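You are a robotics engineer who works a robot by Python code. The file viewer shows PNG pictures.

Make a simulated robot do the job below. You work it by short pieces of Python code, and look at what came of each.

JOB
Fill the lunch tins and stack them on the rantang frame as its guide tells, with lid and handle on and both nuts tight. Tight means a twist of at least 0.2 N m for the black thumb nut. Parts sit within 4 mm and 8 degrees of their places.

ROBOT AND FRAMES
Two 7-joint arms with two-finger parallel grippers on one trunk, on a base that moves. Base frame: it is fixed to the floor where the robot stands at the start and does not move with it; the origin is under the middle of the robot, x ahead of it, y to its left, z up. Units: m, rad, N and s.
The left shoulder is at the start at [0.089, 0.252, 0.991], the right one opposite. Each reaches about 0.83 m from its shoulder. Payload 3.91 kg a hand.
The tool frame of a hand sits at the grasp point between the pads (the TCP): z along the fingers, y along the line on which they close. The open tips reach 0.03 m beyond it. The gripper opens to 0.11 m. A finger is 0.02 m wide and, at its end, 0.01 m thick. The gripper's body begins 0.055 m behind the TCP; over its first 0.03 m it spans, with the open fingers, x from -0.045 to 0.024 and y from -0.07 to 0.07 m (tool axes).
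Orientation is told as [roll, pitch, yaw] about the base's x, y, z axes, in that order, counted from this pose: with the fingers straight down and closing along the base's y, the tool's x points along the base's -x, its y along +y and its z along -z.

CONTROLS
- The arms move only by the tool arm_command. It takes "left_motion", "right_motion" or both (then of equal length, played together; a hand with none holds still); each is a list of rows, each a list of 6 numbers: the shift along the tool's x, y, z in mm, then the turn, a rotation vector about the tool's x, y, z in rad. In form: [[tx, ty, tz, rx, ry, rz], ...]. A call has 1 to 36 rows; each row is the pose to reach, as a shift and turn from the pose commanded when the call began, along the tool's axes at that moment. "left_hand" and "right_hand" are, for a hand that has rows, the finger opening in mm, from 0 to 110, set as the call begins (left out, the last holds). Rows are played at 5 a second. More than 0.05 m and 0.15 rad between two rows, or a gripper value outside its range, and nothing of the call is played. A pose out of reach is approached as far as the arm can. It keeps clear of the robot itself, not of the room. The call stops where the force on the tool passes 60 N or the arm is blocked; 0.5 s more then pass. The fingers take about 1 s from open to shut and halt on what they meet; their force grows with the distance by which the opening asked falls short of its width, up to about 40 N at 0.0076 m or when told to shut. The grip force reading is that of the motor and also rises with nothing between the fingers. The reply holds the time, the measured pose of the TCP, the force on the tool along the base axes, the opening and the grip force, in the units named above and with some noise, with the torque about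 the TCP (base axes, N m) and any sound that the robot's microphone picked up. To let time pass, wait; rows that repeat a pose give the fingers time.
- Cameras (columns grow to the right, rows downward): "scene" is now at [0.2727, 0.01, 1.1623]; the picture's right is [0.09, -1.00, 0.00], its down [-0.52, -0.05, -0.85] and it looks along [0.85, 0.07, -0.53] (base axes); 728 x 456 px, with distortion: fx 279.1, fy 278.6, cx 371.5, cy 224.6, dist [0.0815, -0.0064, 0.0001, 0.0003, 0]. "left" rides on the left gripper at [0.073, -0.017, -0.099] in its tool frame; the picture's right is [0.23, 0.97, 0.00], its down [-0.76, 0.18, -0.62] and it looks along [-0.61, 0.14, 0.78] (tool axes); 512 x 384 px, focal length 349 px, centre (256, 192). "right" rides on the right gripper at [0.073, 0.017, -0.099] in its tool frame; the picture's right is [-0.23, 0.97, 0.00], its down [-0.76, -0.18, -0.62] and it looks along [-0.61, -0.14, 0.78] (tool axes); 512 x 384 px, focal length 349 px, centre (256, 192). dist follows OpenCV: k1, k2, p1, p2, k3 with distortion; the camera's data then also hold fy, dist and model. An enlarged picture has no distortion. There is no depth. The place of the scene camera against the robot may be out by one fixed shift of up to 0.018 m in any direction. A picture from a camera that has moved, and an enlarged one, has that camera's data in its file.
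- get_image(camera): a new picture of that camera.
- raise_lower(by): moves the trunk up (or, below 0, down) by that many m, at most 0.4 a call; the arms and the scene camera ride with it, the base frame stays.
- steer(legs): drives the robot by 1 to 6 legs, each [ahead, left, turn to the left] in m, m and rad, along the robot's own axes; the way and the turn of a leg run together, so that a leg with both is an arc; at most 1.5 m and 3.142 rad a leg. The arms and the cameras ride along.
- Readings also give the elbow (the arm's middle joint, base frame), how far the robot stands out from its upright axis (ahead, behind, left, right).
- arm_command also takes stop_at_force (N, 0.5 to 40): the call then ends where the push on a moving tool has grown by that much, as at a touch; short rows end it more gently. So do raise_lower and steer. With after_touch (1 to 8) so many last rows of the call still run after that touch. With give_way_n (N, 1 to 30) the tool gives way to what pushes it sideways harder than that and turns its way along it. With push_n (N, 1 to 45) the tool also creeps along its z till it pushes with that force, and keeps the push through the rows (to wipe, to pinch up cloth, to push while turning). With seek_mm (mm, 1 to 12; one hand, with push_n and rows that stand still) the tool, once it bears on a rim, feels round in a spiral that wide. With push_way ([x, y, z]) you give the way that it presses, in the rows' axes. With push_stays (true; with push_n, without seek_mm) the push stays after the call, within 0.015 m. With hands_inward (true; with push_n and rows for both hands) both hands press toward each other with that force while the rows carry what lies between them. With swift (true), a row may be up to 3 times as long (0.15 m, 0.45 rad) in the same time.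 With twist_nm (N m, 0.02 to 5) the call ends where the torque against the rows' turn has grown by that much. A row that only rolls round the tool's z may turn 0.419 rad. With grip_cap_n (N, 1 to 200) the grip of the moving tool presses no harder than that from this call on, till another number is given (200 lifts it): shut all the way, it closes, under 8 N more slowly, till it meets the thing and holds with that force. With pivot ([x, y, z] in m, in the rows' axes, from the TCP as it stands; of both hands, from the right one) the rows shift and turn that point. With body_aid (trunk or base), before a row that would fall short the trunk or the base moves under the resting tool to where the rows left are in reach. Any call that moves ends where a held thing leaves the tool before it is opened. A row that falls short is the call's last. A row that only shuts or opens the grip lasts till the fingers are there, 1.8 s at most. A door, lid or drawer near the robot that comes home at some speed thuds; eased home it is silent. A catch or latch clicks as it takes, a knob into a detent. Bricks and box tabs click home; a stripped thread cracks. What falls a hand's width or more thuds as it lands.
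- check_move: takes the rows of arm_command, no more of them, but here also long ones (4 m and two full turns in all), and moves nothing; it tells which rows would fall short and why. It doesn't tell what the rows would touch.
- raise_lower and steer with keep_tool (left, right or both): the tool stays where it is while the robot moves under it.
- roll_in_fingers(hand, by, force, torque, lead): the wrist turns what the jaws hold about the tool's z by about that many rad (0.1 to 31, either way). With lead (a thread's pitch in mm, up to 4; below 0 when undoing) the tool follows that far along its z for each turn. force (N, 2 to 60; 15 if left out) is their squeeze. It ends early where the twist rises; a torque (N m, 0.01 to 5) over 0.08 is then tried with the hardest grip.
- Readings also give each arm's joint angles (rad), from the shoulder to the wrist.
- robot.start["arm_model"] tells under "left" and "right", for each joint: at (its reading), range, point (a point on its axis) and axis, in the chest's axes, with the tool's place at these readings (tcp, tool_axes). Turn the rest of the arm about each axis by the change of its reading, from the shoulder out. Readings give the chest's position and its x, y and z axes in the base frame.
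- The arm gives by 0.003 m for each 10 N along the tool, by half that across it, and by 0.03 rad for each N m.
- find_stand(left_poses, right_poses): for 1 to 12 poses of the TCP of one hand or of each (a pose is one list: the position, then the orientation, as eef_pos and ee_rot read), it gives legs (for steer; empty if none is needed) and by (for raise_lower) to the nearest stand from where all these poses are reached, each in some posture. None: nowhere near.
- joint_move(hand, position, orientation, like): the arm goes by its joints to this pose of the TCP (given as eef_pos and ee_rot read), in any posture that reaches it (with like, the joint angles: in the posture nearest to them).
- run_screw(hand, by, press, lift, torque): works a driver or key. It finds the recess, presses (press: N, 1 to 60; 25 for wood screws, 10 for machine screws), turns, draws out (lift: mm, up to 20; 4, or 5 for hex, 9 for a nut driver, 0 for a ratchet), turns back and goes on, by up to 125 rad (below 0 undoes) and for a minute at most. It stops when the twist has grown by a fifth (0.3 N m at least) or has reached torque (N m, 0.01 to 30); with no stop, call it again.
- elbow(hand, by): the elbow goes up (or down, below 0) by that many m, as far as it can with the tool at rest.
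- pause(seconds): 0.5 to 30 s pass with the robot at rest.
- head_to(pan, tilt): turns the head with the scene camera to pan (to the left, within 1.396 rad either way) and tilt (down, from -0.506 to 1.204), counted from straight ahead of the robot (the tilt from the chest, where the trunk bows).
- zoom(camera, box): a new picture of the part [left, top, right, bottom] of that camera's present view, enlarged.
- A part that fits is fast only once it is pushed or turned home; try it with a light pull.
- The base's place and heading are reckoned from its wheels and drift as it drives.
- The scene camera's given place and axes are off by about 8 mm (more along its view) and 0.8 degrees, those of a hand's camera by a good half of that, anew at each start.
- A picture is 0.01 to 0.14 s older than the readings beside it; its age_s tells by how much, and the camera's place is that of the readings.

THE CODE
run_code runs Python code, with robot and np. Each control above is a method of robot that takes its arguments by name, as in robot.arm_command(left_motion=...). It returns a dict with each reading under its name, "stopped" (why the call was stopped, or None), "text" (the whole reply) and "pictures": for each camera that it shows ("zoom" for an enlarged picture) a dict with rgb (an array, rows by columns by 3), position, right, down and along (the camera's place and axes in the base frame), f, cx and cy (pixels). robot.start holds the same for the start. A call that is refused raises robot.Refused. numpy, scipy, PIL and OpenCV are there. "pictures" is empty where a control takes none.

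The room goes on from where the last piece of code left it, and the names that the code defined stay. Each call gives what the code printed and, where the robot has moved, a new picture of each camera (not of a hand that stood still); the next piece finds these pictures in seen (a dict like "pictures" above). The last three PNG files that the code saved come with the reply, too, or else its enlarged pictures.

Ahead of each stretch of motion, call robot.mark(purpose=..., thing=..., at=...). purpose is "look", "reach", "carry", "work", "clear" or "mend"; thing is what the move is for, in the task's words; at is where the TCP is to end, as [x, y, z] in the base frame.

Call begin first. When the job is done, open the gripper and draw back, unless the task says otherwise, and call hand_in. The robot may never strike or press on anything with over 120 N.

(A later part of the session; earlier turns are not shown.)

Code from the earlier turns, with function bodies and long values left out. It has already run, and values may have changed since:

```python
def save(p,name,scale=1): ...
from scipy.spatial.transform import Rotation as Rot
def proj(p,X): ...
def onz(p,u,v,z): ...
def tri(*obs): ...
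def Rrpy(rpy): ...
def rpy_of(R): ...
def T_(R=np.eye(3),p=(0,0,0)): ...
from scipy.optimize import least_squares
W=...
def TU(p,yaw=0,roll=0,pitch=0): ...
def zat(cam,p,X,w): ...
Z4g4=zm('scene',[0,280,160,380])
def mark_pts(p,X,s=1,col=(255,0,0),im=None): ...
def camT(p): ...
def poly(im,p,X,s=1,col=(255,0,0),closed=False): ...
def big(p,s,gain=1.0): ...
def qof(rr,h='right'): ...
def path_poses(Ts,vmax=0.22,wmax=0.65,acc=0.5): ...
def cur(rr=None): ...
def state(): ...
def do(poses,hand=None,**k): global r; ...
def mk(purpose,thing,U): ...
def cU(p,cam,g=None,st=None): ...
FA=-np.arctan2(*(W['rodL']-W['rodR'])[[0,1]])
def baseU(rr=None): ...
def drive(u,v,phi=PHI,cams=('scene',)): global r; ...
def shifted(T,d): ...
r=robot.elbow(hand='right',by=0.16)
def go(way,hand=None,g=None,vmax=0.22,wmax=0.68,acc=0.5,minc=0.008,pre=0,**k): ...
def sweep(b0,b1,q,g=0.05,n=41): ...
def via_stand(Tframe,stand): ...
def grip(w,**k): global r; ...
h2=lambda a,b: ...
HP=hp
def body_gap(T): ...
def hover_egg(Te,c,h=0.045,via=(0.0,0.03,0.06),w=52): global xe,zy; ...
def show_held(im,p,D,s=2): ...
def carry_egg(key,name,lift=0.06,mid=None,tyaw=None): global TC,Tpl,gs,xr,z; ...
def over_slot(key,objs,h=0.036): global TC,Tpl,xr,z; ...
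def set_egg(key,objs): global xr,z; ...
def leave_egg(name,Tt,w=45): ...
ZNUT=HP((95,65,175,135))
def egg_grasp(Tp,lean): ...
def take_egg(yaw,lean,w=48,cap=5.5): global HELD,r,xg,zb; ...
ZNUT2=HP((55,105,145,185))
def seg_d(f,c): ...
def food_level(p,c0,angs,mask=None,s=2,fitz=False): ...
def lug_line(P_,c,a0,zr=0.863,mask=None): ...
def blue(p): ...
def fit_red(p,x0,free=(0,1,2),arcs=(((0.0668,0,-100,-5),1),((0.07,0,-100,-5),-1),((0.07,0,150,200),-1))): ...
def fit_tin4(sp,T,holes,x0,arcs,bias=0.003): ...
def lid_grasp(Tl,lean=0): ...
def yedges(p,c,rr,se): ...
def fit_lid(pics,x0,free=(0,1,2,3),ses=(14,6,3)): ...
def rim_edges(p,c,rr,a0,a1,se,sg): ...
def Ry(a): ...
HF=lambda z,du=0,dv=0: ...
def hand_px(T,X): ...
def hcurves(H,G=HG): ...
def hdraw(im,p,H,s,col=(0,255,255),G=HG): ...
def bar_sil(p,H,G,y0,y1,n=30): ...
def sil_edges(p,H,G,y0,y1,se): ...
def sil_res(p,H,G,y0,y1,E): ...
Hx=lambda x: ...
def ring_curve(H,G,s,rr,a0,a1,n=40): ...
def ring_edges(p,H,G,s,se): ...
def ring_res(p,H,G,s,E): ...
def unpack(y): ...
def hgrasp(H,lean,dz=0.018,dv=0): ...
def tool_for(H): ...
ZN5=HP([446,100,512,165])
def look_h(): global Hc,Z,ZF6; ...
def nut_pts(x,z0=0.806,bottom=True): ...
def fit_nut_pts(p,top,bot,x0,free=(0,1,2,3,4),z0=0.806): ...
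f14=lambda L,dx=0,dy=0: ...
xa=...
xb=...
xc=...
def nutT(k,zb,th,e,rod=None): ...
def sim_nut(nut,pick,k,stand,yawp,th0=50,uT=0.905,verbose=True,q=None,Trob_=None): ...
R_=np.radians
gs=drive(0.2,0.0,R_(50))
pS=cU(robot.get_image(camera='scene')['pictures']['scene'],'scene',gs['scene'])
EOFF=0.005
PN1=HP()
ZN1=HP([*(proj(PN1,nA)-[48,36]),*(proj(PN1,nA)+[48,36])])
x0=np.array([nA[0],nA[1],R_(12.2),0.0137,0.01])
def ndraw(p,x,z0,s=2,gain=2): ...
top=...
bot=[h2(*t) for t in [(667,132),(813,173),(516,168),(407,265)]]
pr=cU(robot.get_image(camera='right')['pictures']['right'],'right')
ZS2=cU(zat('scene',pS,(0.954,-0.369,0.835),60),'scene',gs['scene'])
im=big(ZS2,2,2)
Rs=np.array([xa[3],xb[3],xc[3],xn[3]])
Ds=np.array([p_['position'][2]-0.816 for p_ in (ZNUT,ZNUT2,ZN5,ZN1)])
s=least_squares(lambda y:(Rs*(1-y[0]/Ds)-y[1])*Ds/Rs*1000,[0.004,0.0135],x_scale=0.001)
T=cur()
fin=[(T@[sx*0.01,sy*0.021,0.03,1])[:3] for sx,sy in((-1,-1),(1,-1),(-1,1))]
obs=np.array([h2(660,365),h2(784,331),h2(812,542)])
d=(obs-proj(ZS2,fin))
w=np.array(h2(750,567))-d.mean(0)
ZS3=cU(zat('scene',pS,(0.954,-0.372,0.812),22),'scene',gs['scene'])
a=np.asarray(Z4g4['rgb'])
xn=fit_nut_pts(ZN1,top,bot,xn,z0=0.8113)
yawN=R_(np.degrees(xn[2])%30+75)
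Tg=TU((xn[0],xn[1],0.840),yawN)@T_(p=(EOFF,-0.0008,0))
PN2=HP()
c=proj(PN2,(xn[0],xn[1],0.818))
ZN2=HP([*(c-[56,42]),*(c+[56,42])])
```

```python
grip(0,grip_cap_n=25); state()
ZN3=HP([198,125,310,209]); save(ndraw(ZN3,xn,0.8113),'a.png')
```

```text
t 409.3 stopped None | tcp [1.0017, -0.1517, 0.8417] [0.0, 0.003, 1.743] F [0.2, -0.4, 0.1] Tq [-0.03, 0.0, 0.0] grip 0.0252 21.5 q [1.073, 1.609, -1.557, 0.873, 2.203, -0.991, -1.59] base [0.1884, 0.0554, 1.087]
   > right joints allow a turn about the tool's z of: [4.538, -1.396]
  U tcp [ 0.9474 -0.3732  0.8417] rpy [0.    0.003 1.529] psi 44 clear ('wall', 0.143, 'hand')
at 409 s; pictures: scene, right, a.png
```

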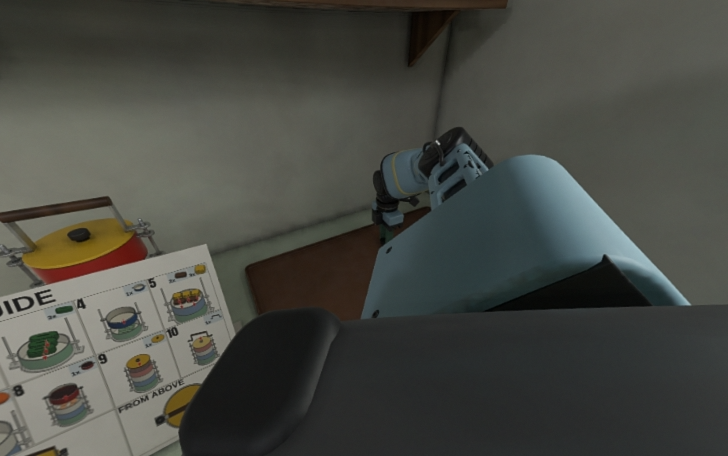

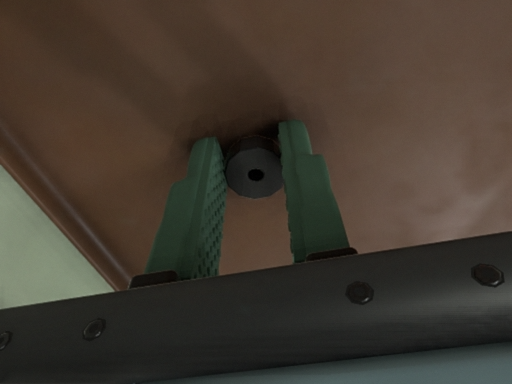

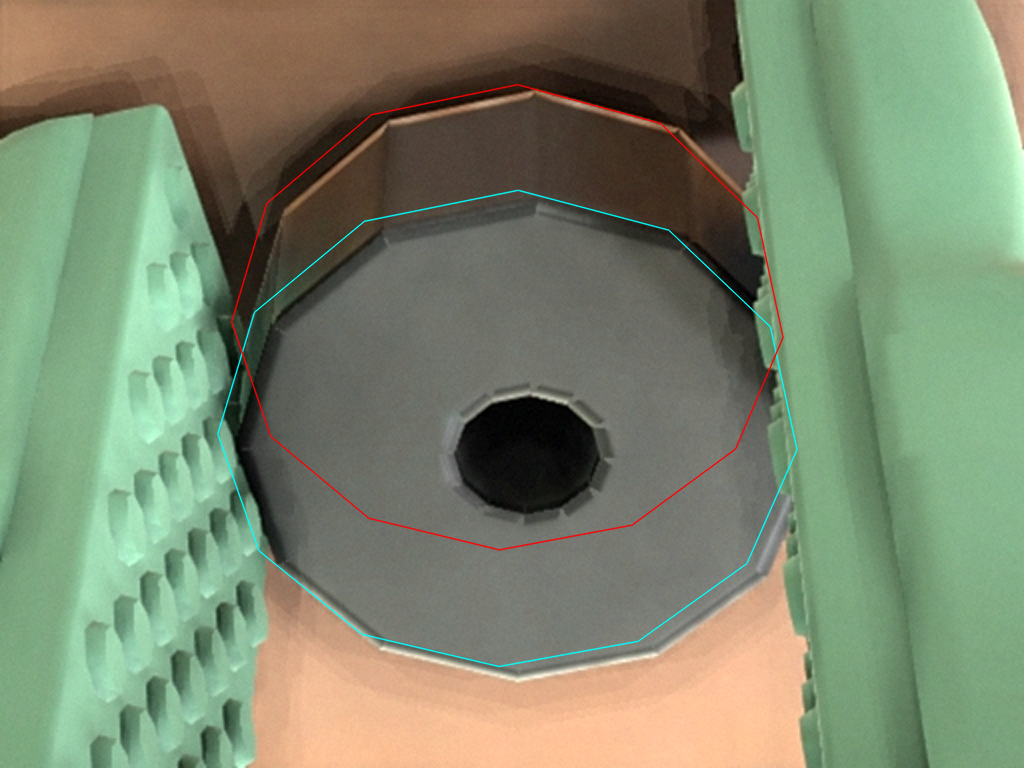

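```python
NUT=np.array([-0.0052,0.0,0.034])   # underside of the nut in the tool frame
HOFF=-0.0006
def handle_gap(T,g):
    """2D gap between the fingers and the handle's bar/uprights (hand upright)"""
    Hi=np.linalg.inv(HF(1.036,0,HOFF)); best=9; xs=np.linspace(-0.0103,0.0103,12); ys=np.linspace(g/2,g/2+0.0185,12)
    P=np.array([(x,s*y,0,1) for s in(1,-1) for x in xs for y in ys if x in(xs[0],xs[-1]) or y in(ys[0],ys[-1])])@(Hi@T).T
    d=np.hypot(np.maximum(0,np.abs(P[:,0])-0.009),np.maximum(0,np.abs(P[:,1])-0.0624)); return d.min()
def nutT(k,zb,th,rod=None):
    c=W[k] if rod is None else rod
    return TU((c[0],c[1],zb),np.pi/2+FA+np.radians(th))@T_(p=-NUT)
print([(th,round(handle_gap(nutT('rodR',1.056,th),0.026)*1000,1),round(handle_gap(nutT('rodR',1.056,th),0.033)*1000,1)) for th in(-60,-55,-50,-45,0,45,50,55,60)])
STR=(0.207,0.26,R_(70))
Th=nutT('rodR',1.061,45); Tf=shifted(Th,[-0.062,-0.045,0.008]); Tv=via_stand(Tf,STR); print(Tf[:3,3],Tv[:3,3],rpy_of(Tv[:3,:3]))
ps=path_poses([Tf,shifted(Th,[-0.012,-0.018,0.002]),Th],vmax=0.1); print([round(handle_gap(P,0.026)*1000,1) for P in ps])
mk('carry','black thumb nut',nutT('rodR',1.0566,45))
go([shifted(cur(),[-0.003,0,0.04]),Tv])
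ZN4=HP([198,125,310,209]); save(big(ZN4,2,2),'a.png')
sweep(baseU(),STR,qof(r),0.026)
```

```text
[(-60, np.float64(0.0), np.float64(0.0)), (-55, np.float64(1.0), np.float64(1.1)), (-50, np.float64(3.0), np.float64(3.0)), (-45, np.float64(5.0), np.float64(5.0)), (0, np.float64(18.6), np.float64(19.6)), (45, np.float64(5.0), np.float64(5.0)), (50, np.float64(3.0), np.float64(2.9)), (55, np.float64(1.0), np.float64(1.1)), (60, np.float64(0.0), np.float64(0.0))]
[0.925  0.1296 1.103 ] [ 0.8269 -0.3659  1.103 ] [0.     0.     1.9819]
[np.float64(47.6), np.float64(33.4), np.float64(21.2), np.float64(8.0), np.float64(5.0)]
 plan 9 rows, worst ('shelf', 0.072, 'wrist') psi 66 
t 411.7 stopped None | tcp [0.8821, -0.1692, 1.1019] [0.001, 0.003, 2.197] F [0.5, -1.3, -0.1] Tq [0.0, 0.04, 0.0] grip 0.0252 20.8 q [1.229, 2.318, -1.196, 1.637, 2.014, -1.384, -1.747] base [0.1884, 0.0554, 1.087]
   > right joints allow a turn about the tool's z of: [5.236, -1.222]
  U tcp [ 0.8268 -0.3648  1.1019] rpy [0.001 0.003 1.983] psi 65 clear ('shelf', 0.073, 'wrist')
 sweep worst ('shelf', 0.035, 'fore') [0.924 0.109 1.1  ] max base u 0.214 tool end [0.924 0.134 1.1  ]
at 412 s; pictures: scene, right, a.png
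```

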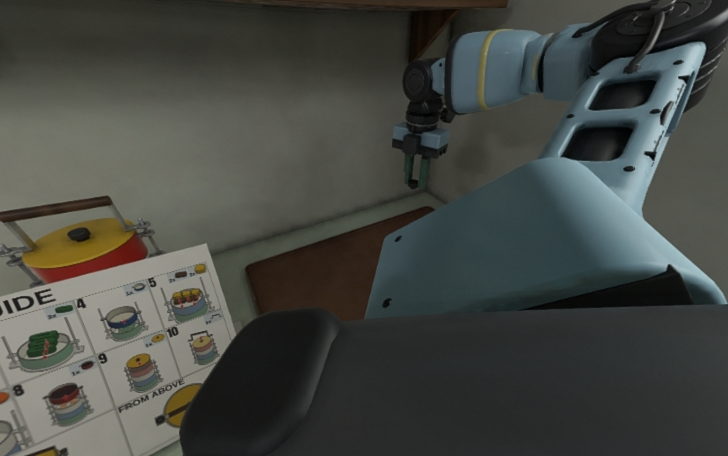

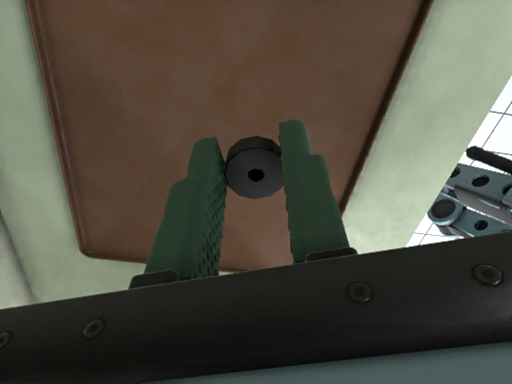

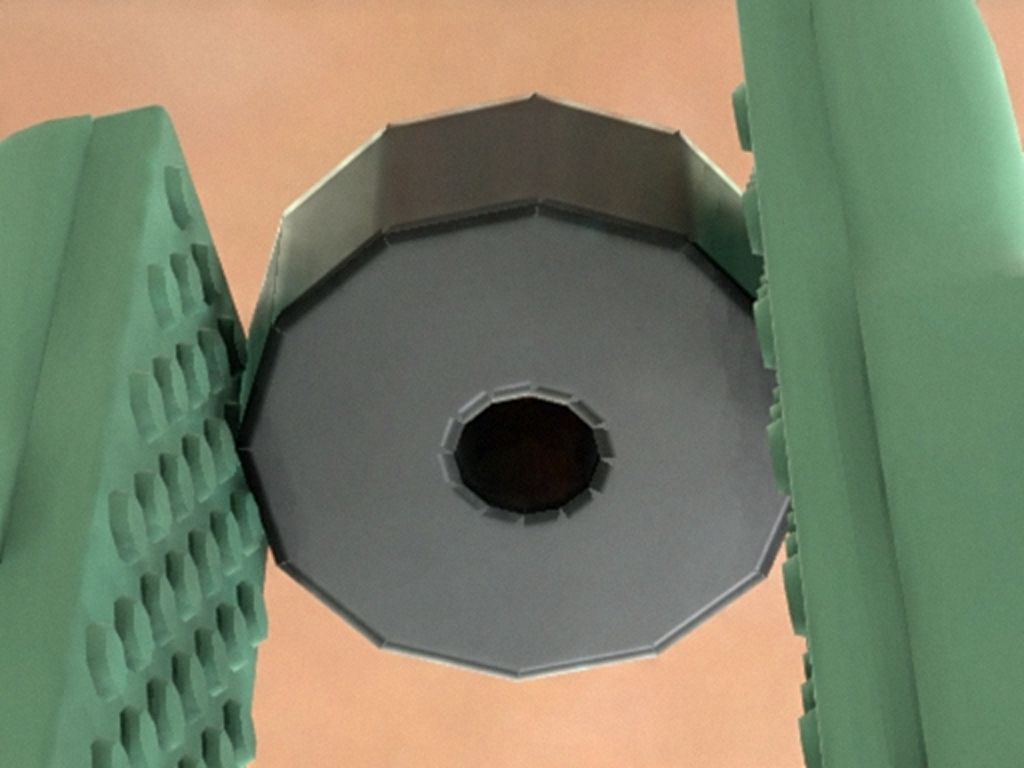

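```python
gs=drive(*STR)
pS=cU(robot.get_image(camera='scene')['pictures']['scene'],'scene',gs['scene'])
def nut_model(T,R=0.0134,hh=0.0095,hc=0.0055,rc=0.007):
    a=np.arange(13)*np.pi/6; c=NUT; f=lambda rr,z_:np.c_[c[0]+rr*np.cos(a+np.pi/12),c[1]+rr*np.sin(a+np.pi/12),0*a+z_]@T[:3,:3].T+T[:3,3]
    return [f(R,c[2]-hc-hh),f(R,c[2]-hc),f(rc,c[2])]
def nmdraw(p,k,s=2,gain=1.7,T=None):
    im=big(p,s,gain)
    for X in nut_model(cur() if T is None else T): poly(im,p,X,s,(0,255,255))
    mark_pts(p,[W[k]],s,im=im); poly(im,p,[W[k],W[k]-[0,0,0.04]],s,(255,0,0)); return im
Z=cU(zat('scene',pS,(cur()[:3,3]+W['rodR'])/2-[0,0,0.01],60),'scene',gs['scene']); save(nmdraw(Z,'rodR'),'a.png')
PN5=HP(); save(nmdraw(PN5,'rodR',2,1.3),'b.png')
```

```text
leg [0.2298 0.1207 0.3488]
t 414.1 stopped None | tcp [0.8749, 0.3311, 1.1017] [-0.006, -0.001, 2.542] F [-0.2, 0.8, 0.6] Tq [-0.01, 0.02, -0.03] grip 0.0252 21.4 q [1.232, 2.32, -1.199, 1.637, 2.016, -1.382, -1.751] base [0.146, 0.3078, 1.43]
scene S143 card matches 51
rms 0.41 n 51 bad []
('st', 38) [  5.1 -12.2  86.7] +- [1.  1.1 1.4]
  base [0.2091 0.2568 1.2167]
  U tcp [0.9264 0.1252 1.1017] rpy [-0.006 -0.001  2.329] psi 65 clear ('shelf', 0.033, 'fore')
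at 414 s; pictures: scene, right, left, a.png, b.png
```

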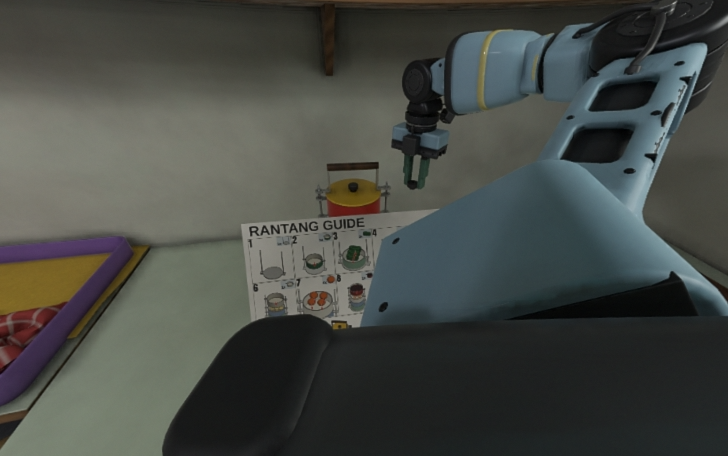

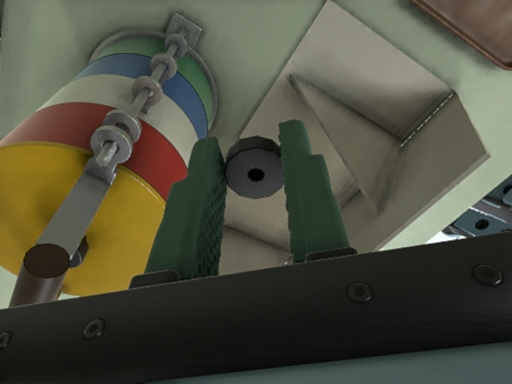

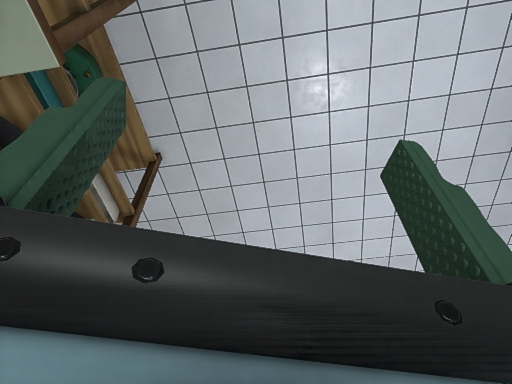

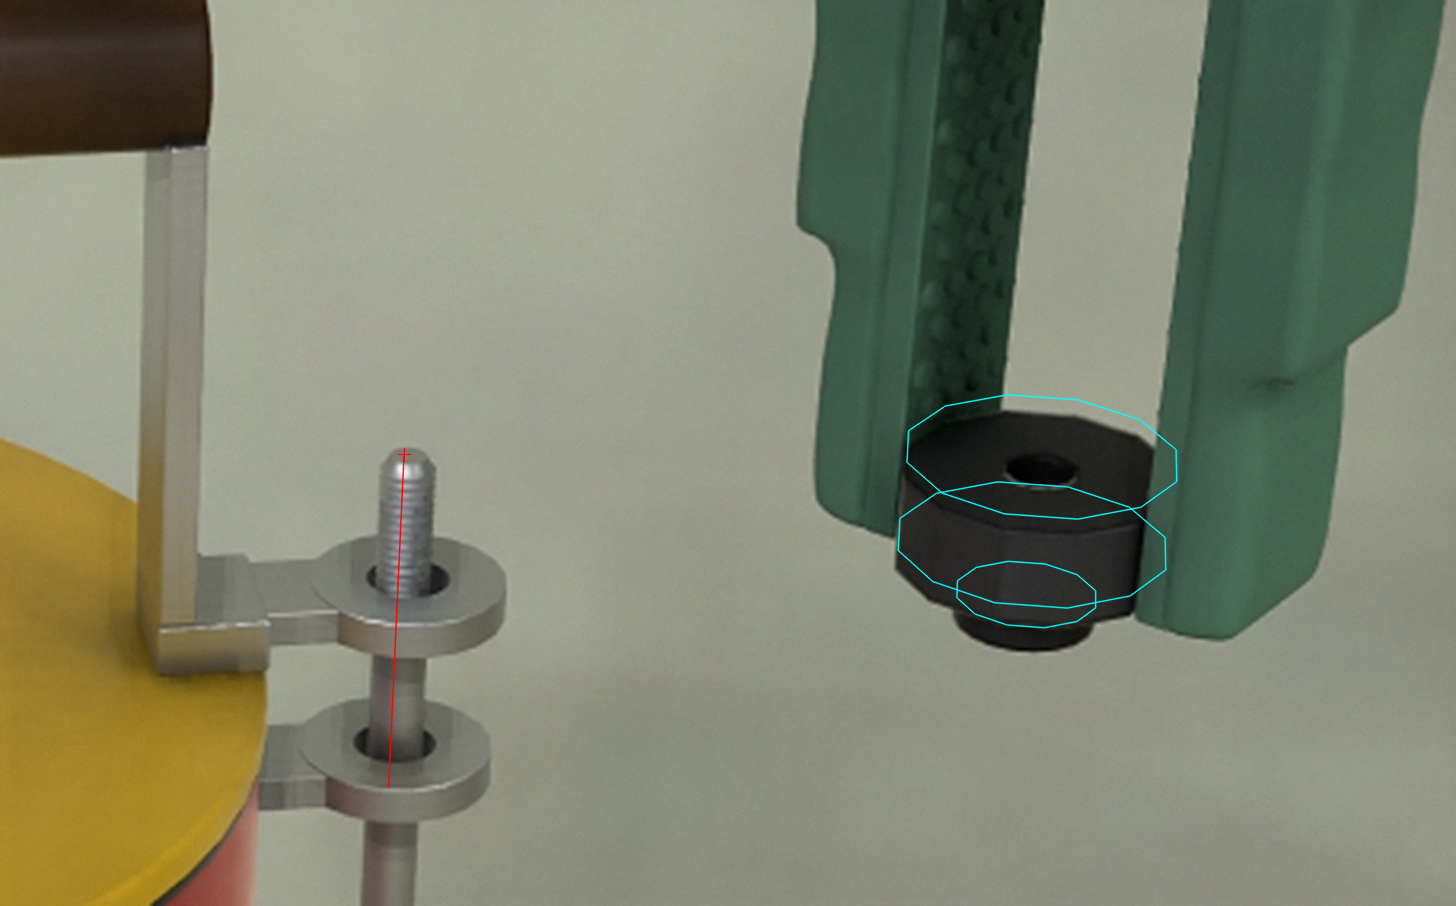

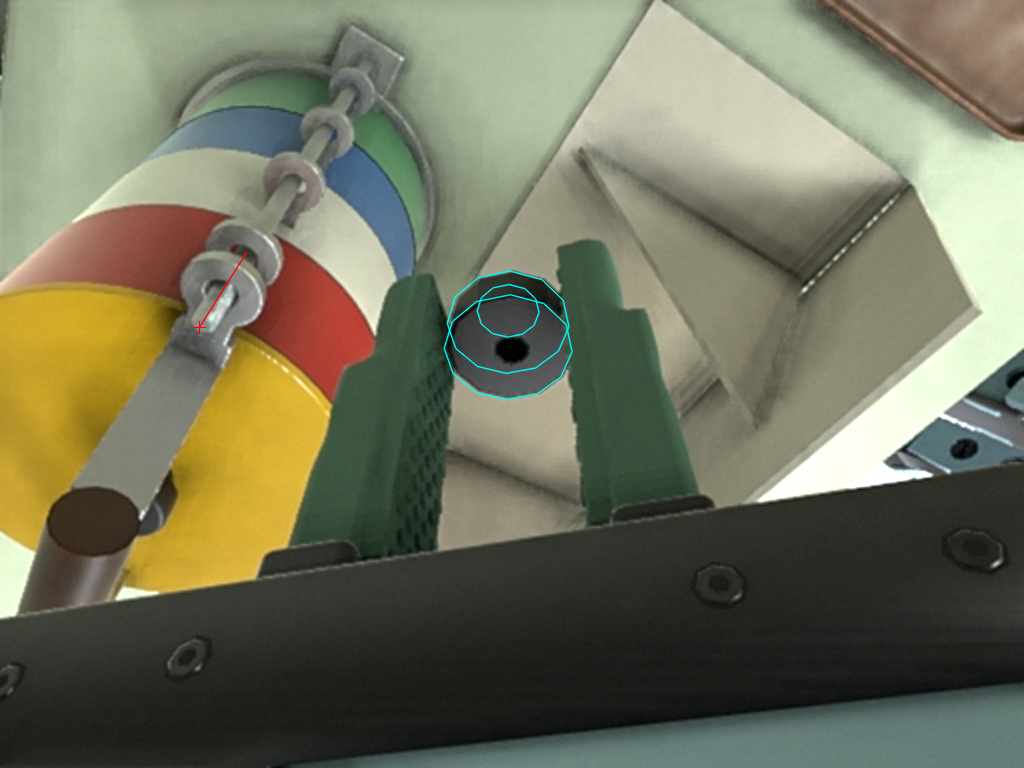

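```python
ZR8=HP([66,125,152,190]); save(nmdraw(ZR8,'rodR',2,1.3),'a.png')
ZN6=HP([198,125,310,209]); save(nmdraw(ZN6,'rodR',2,2),'b.png')
```

```text
at 414 s; pictures: a.png, b.png
```

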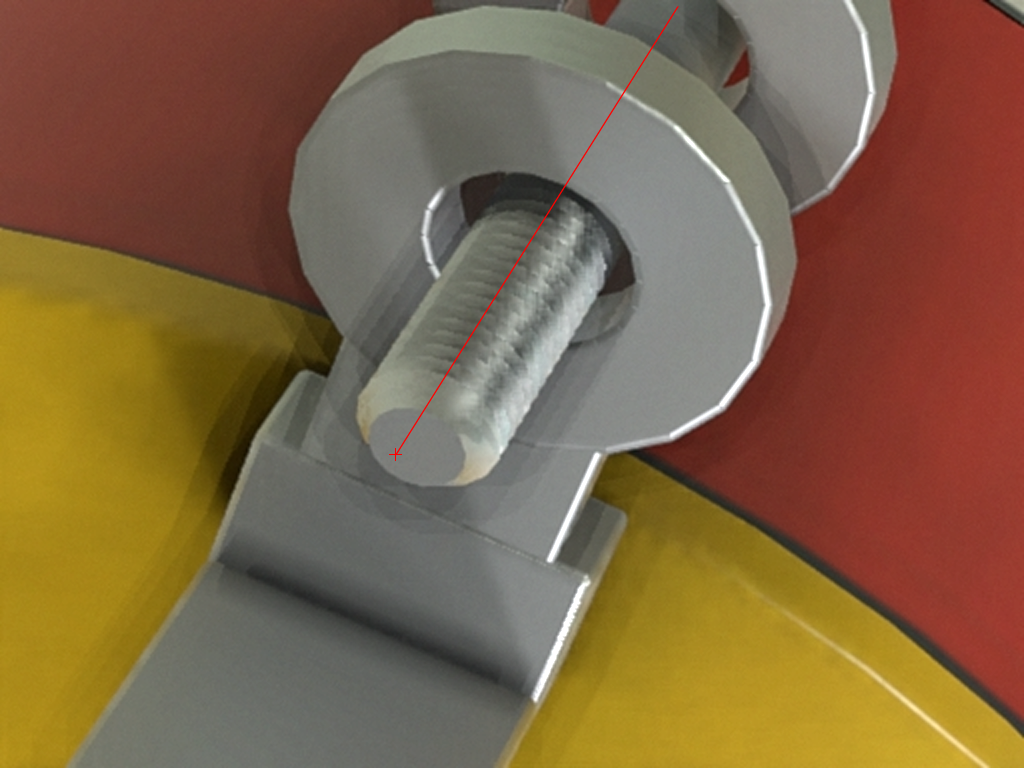

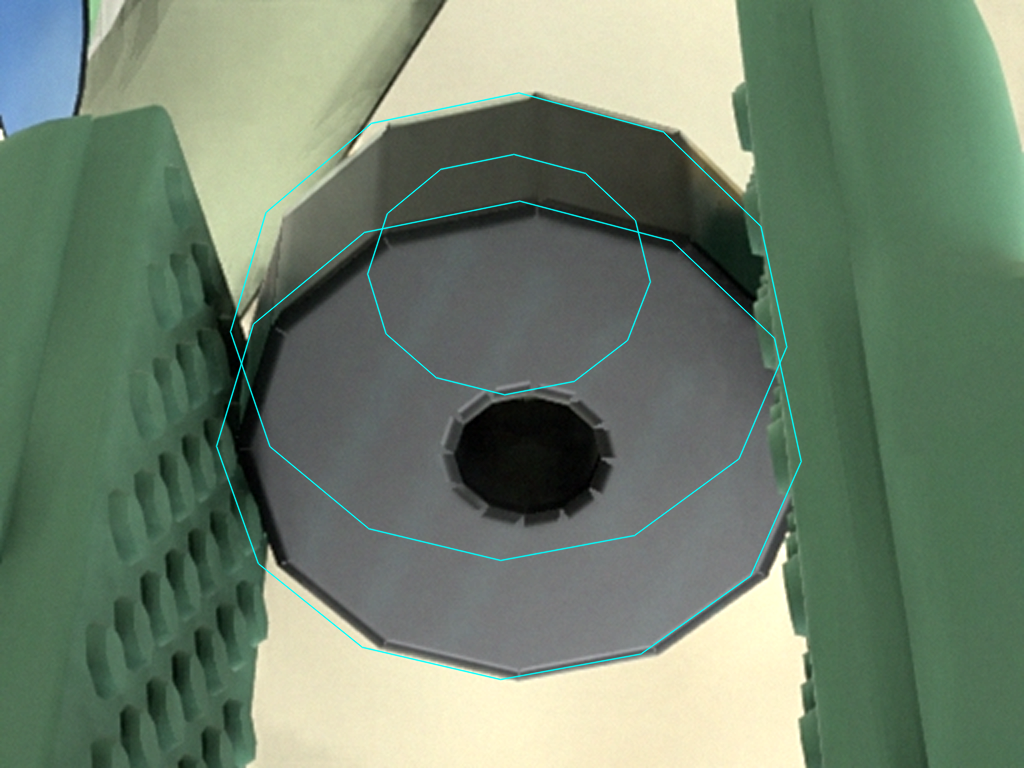

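```python
nt,res=tri((Z,*h2(1042,470)),(ZN6,*h2(528,453))); print('nut top',nt,res,(np.linalg.inv(cur())@np.r_[nt,1])[:3])
rt,res=tri((Z,*h2(408,454)),(ZR8,*h2(417,447))); print('rod tip',rt,res,rt-W['rodR'])
T=cur(); d=rt-nt; print('rod - nut top',d)
nh=onz(ZN6,*h2(528,453),T[2,3]-0.0198); rh_=onz(ZR8,*h2(417,447),nh[2]+d[2]); print('hand cam only',rh_-nh)
NUT=np.array([-0.0055,0.0,0.0358])
dd=(d+rh_-nh)/2
Th=shifted(T,[dd[0],dd[1],dd[2]+0.016+0.003]); Th[:3,:3]=Rrpy([-0.002,-0.001,2.329]); Th[:3,3]+=(T[:3,:3]-Th[:3,:3])@NUT
print(Th[:3,3],(Th@np.r_[NUT,1])[:3],handle_gap(Th,0.026))
way=[shifted(Th,[-0.012,-0.019,0.002]),Th]; print([round(handle_gap(P,0.026)*1000,1) for P in path_poses([T]+way,vmax=0.1)])
go(way,vmax=0.1,minc=-0.02)
def look_n(k):
    global Z,ZN6
    Z=cU(zat('scene',pS,W[k],36),'scene',gs['scene']); save(nmdraw(Z,k),'a.png')
    ZN6=HP([192,85,320,181]); save(nmdraw(ZN6,k,2,1.5),'b.png')
look_n('rodR')
```

```text
nut top [0.9218 0.1293 1.0817] [0. 0.] [-0.0061  0.0007  0.02  ]
rod tip [0.9828 0.1779 1.0567] [0.0002 0.0002] [-0.0006 -0.0005  0.    ]
rod - nut top [ 0.061   0.0486 -0.025 ]
hand cam only [ 0.0608  0.0482 -0.025 ]
[0.9874 0.1738 1.0957] [0.9837 0.1778 1.0599] 0.005934280302031054
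[np.float64(50.1), np.float64(35.9), np.float64(23.0), np.float64(9.3), np.float64(5.9)]
 plan 5 rows, worst ('rodR', 0.008, 'hand') psi 70 
t 415.6 stopped None | tcp [0.9236, 0.3912, 1.0958] [-0.004, -0.001, 2.542] F [0.2, 0.0, -0.1] Tq [-0.03, 0.03, -0.04] grip 0.0252 21.3 q [1.115, 2.089, -1.038, 1.374, 1.972, -1.45, -1.749] base [0.1459, 0.308, 1.43]
   > right joints allow a turn about the tool's z of: [5.236, -1.222]
  U tcp [0.9868 0.1737 1.0958] rpy [-0.004 -0.001  2.329] psi 68 clear ('rodR', 0.01, 'hand')
at 416 s; pictures: scene, right, a.png, b.png
```

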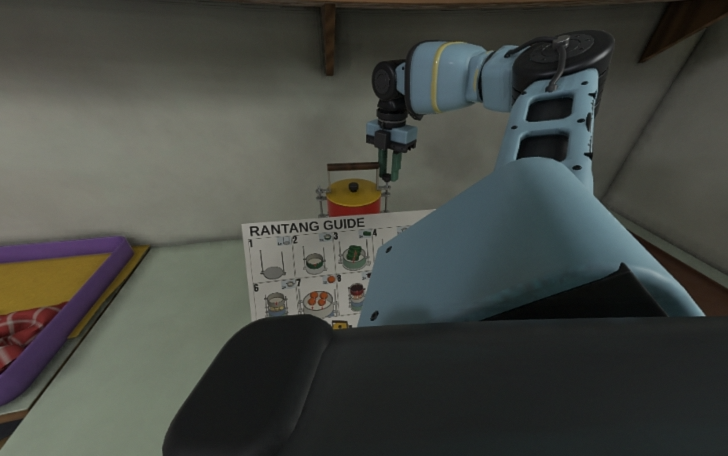

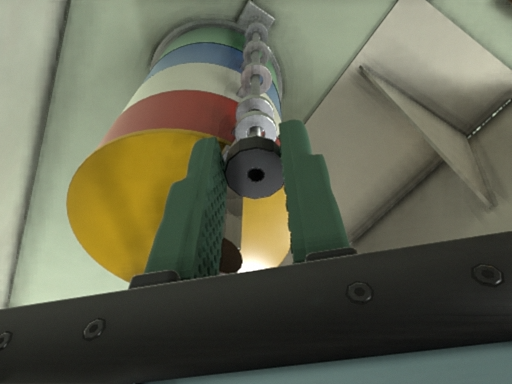

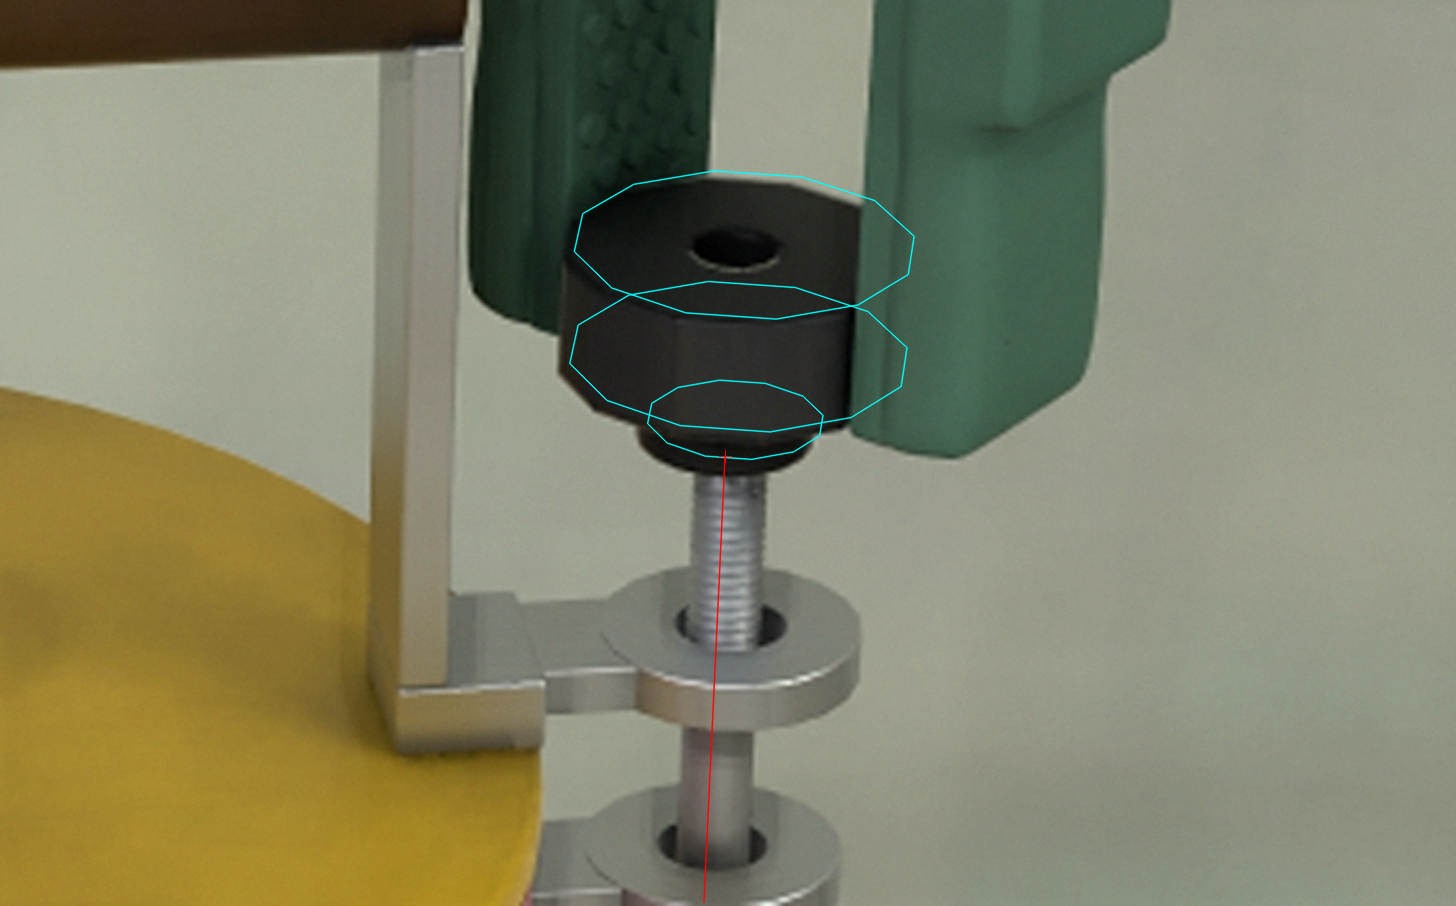

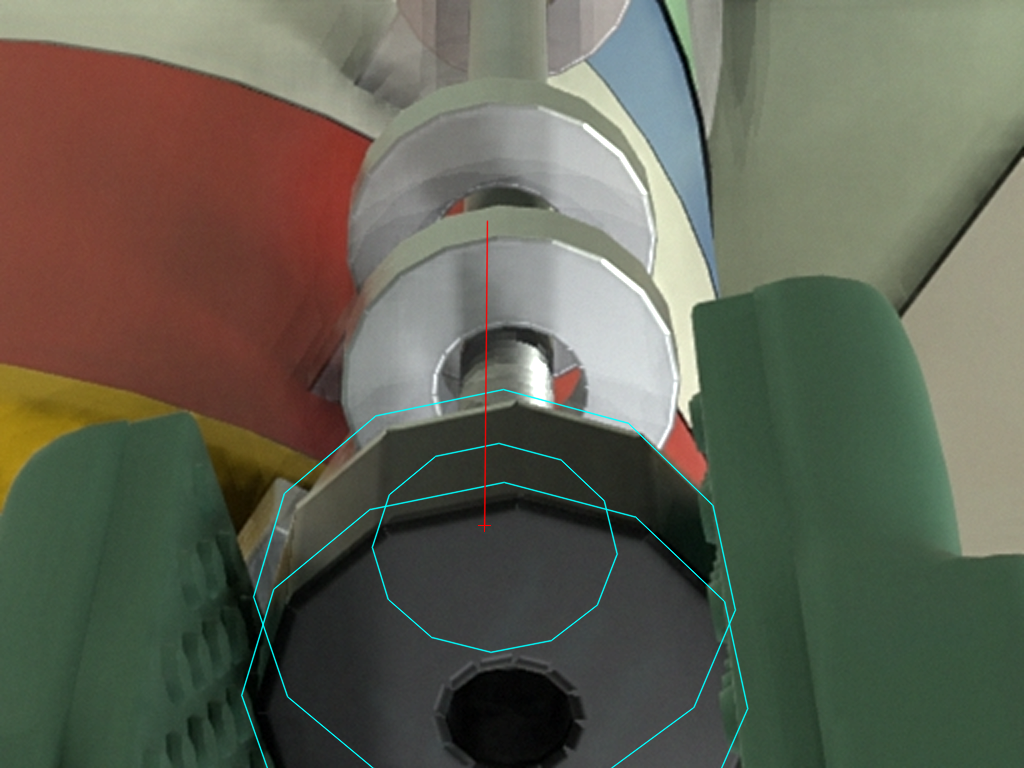

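```python
NUT=np.array([-0.0061,0.0,0.036])
T=cur(); d=np.array([0.0007,-0.00055,0]); F0=np.array(r['right_force'])
ps=[shifted(T,d+[0,0,-z_]) for z_ in (0.0003,0.001,0.0018,0.0026,0.0034,0.0042,0.005,0.0058,0.0066,0.0074)]
do(ps,stop_at_force=2.5)
look_n('rodR')
```

```text
t 417.9 stopped None | tcp [0.9243, 0.3928, 1.0888] [-0.006, -0.001, 2.542] F [0.7, 0.6, -0.2] Tq [0.01, 0.03, 0.07] grip 0.0252 21.5 q [1.122, 2.084, -1.058, 1.374, 1.97, -1.435, -1.751] base [0.1459, 0.308, 1.43]
   > right joints allow a turn about the tool's z of: [5.236, -1.222]
  U tcp [0.9878 0.1751 1.0888] rpy [-0.006 -0.001  2.329] psi 68 clear ('rodR', 0.007, 'hand')
at 418 s; pictures: scene, right, a.png, b.png
```

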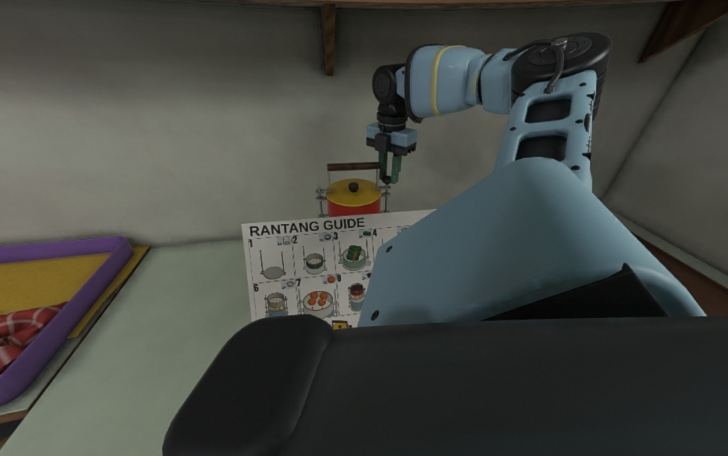

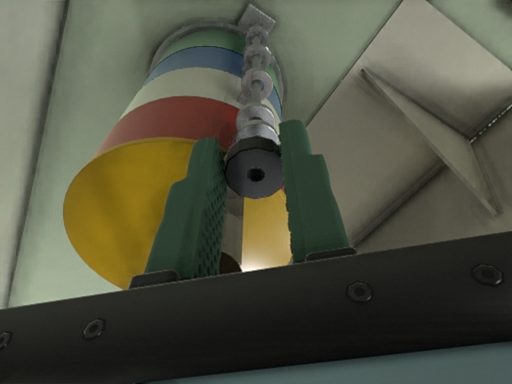

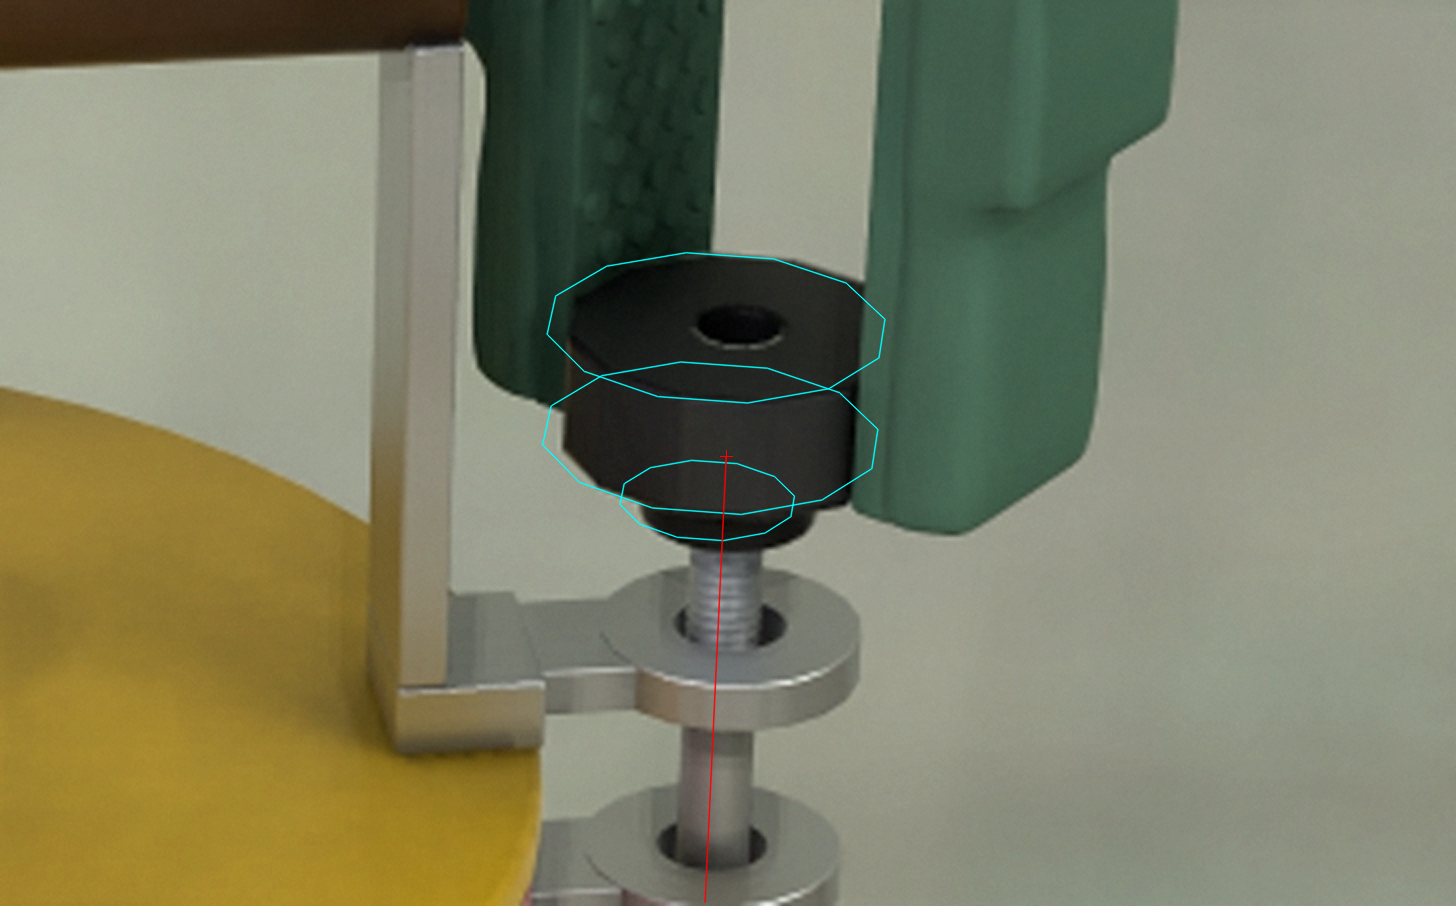

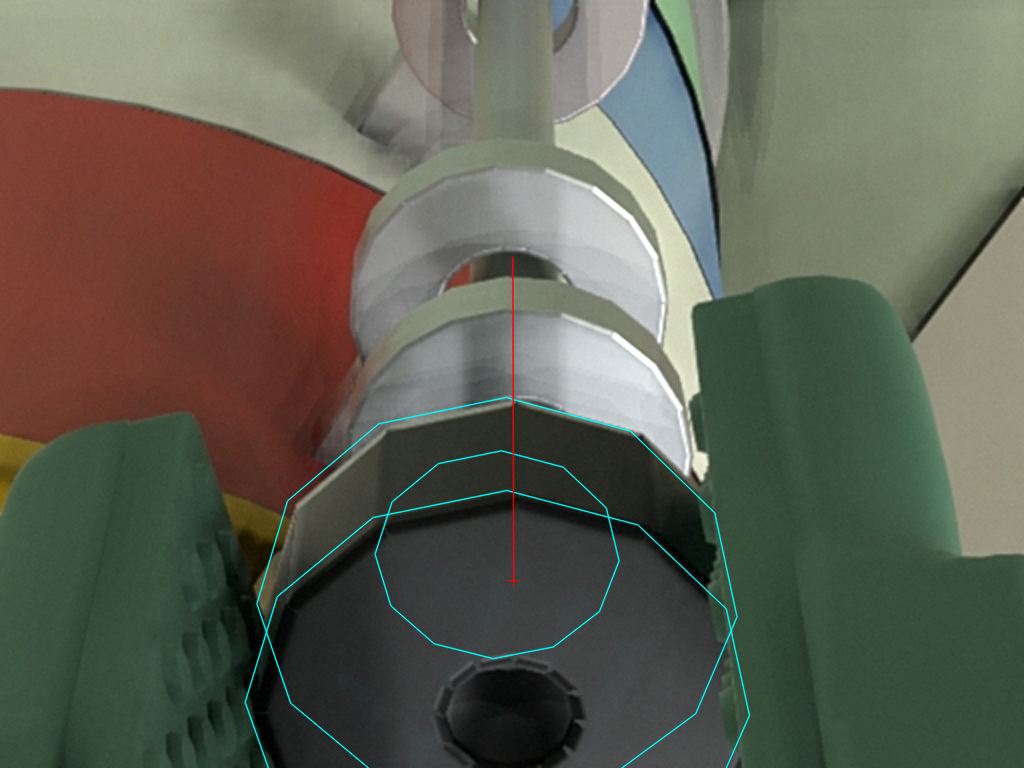

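```python
T=cur()
ps=[shifted(T,[0,0,-z_]) for z_ in np.arange(0.001,0.0111,0.001)]
do(ps,stop_at_force=2.5)
look_n('rodR'); print(r['text'][-400:])
```

```text
t 420.0 stopped stopped in row 8 (right hand): the force on the tool changed by as much as was asked; the commanded pose now lies on the row's line, as far along as the tool got | tcp [0.9238, 0.3924, 1.0815] [-0.002, 0.001, 2.544] F [0.4, 0.5, 0.9] Tq [-0.11, 0.06, 0.04] grip 0.0252 21.8 q [1.124, 2.079, -1.072, 1.379, 1.969, -1.424, -1.747] base [0.1459, 0.308, 1.43]
   > right joints allow a turn about the tool's z of: [5.236, -1.222]
   > stopped in row 8 (right hand): the force on the tool changed by as much as was asked; the commanded pose now lies on the row's line, as far along as the tool got
  U tcp [0.9872 0.1748 1.0815] rpy [-0.002  0.001  2.331] psi 67 clear ('rodR', 0.005, 'hand')
x, y, heading: [0.1459, 0.308, 1.43]
stands out: [0.532, 0.28, 0.508, 0.843]
chest position: [0.1493, 0.3377, 1.2018]
chest axes: [[0.1319, 0.9292, -0.3452], [-0.9901, 0.1406, 0.0], [0.0486, 0.3418, 0.9385]]
head pan, tilt: [-1.389, 0.62]
stopped in row 8 (right hand): the force on the tool changed by as much as was asked; the commanded pose now lies on the row's line, as far along as the tool got
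at 420 s; pictures: scene, right, a.png, b.png
```

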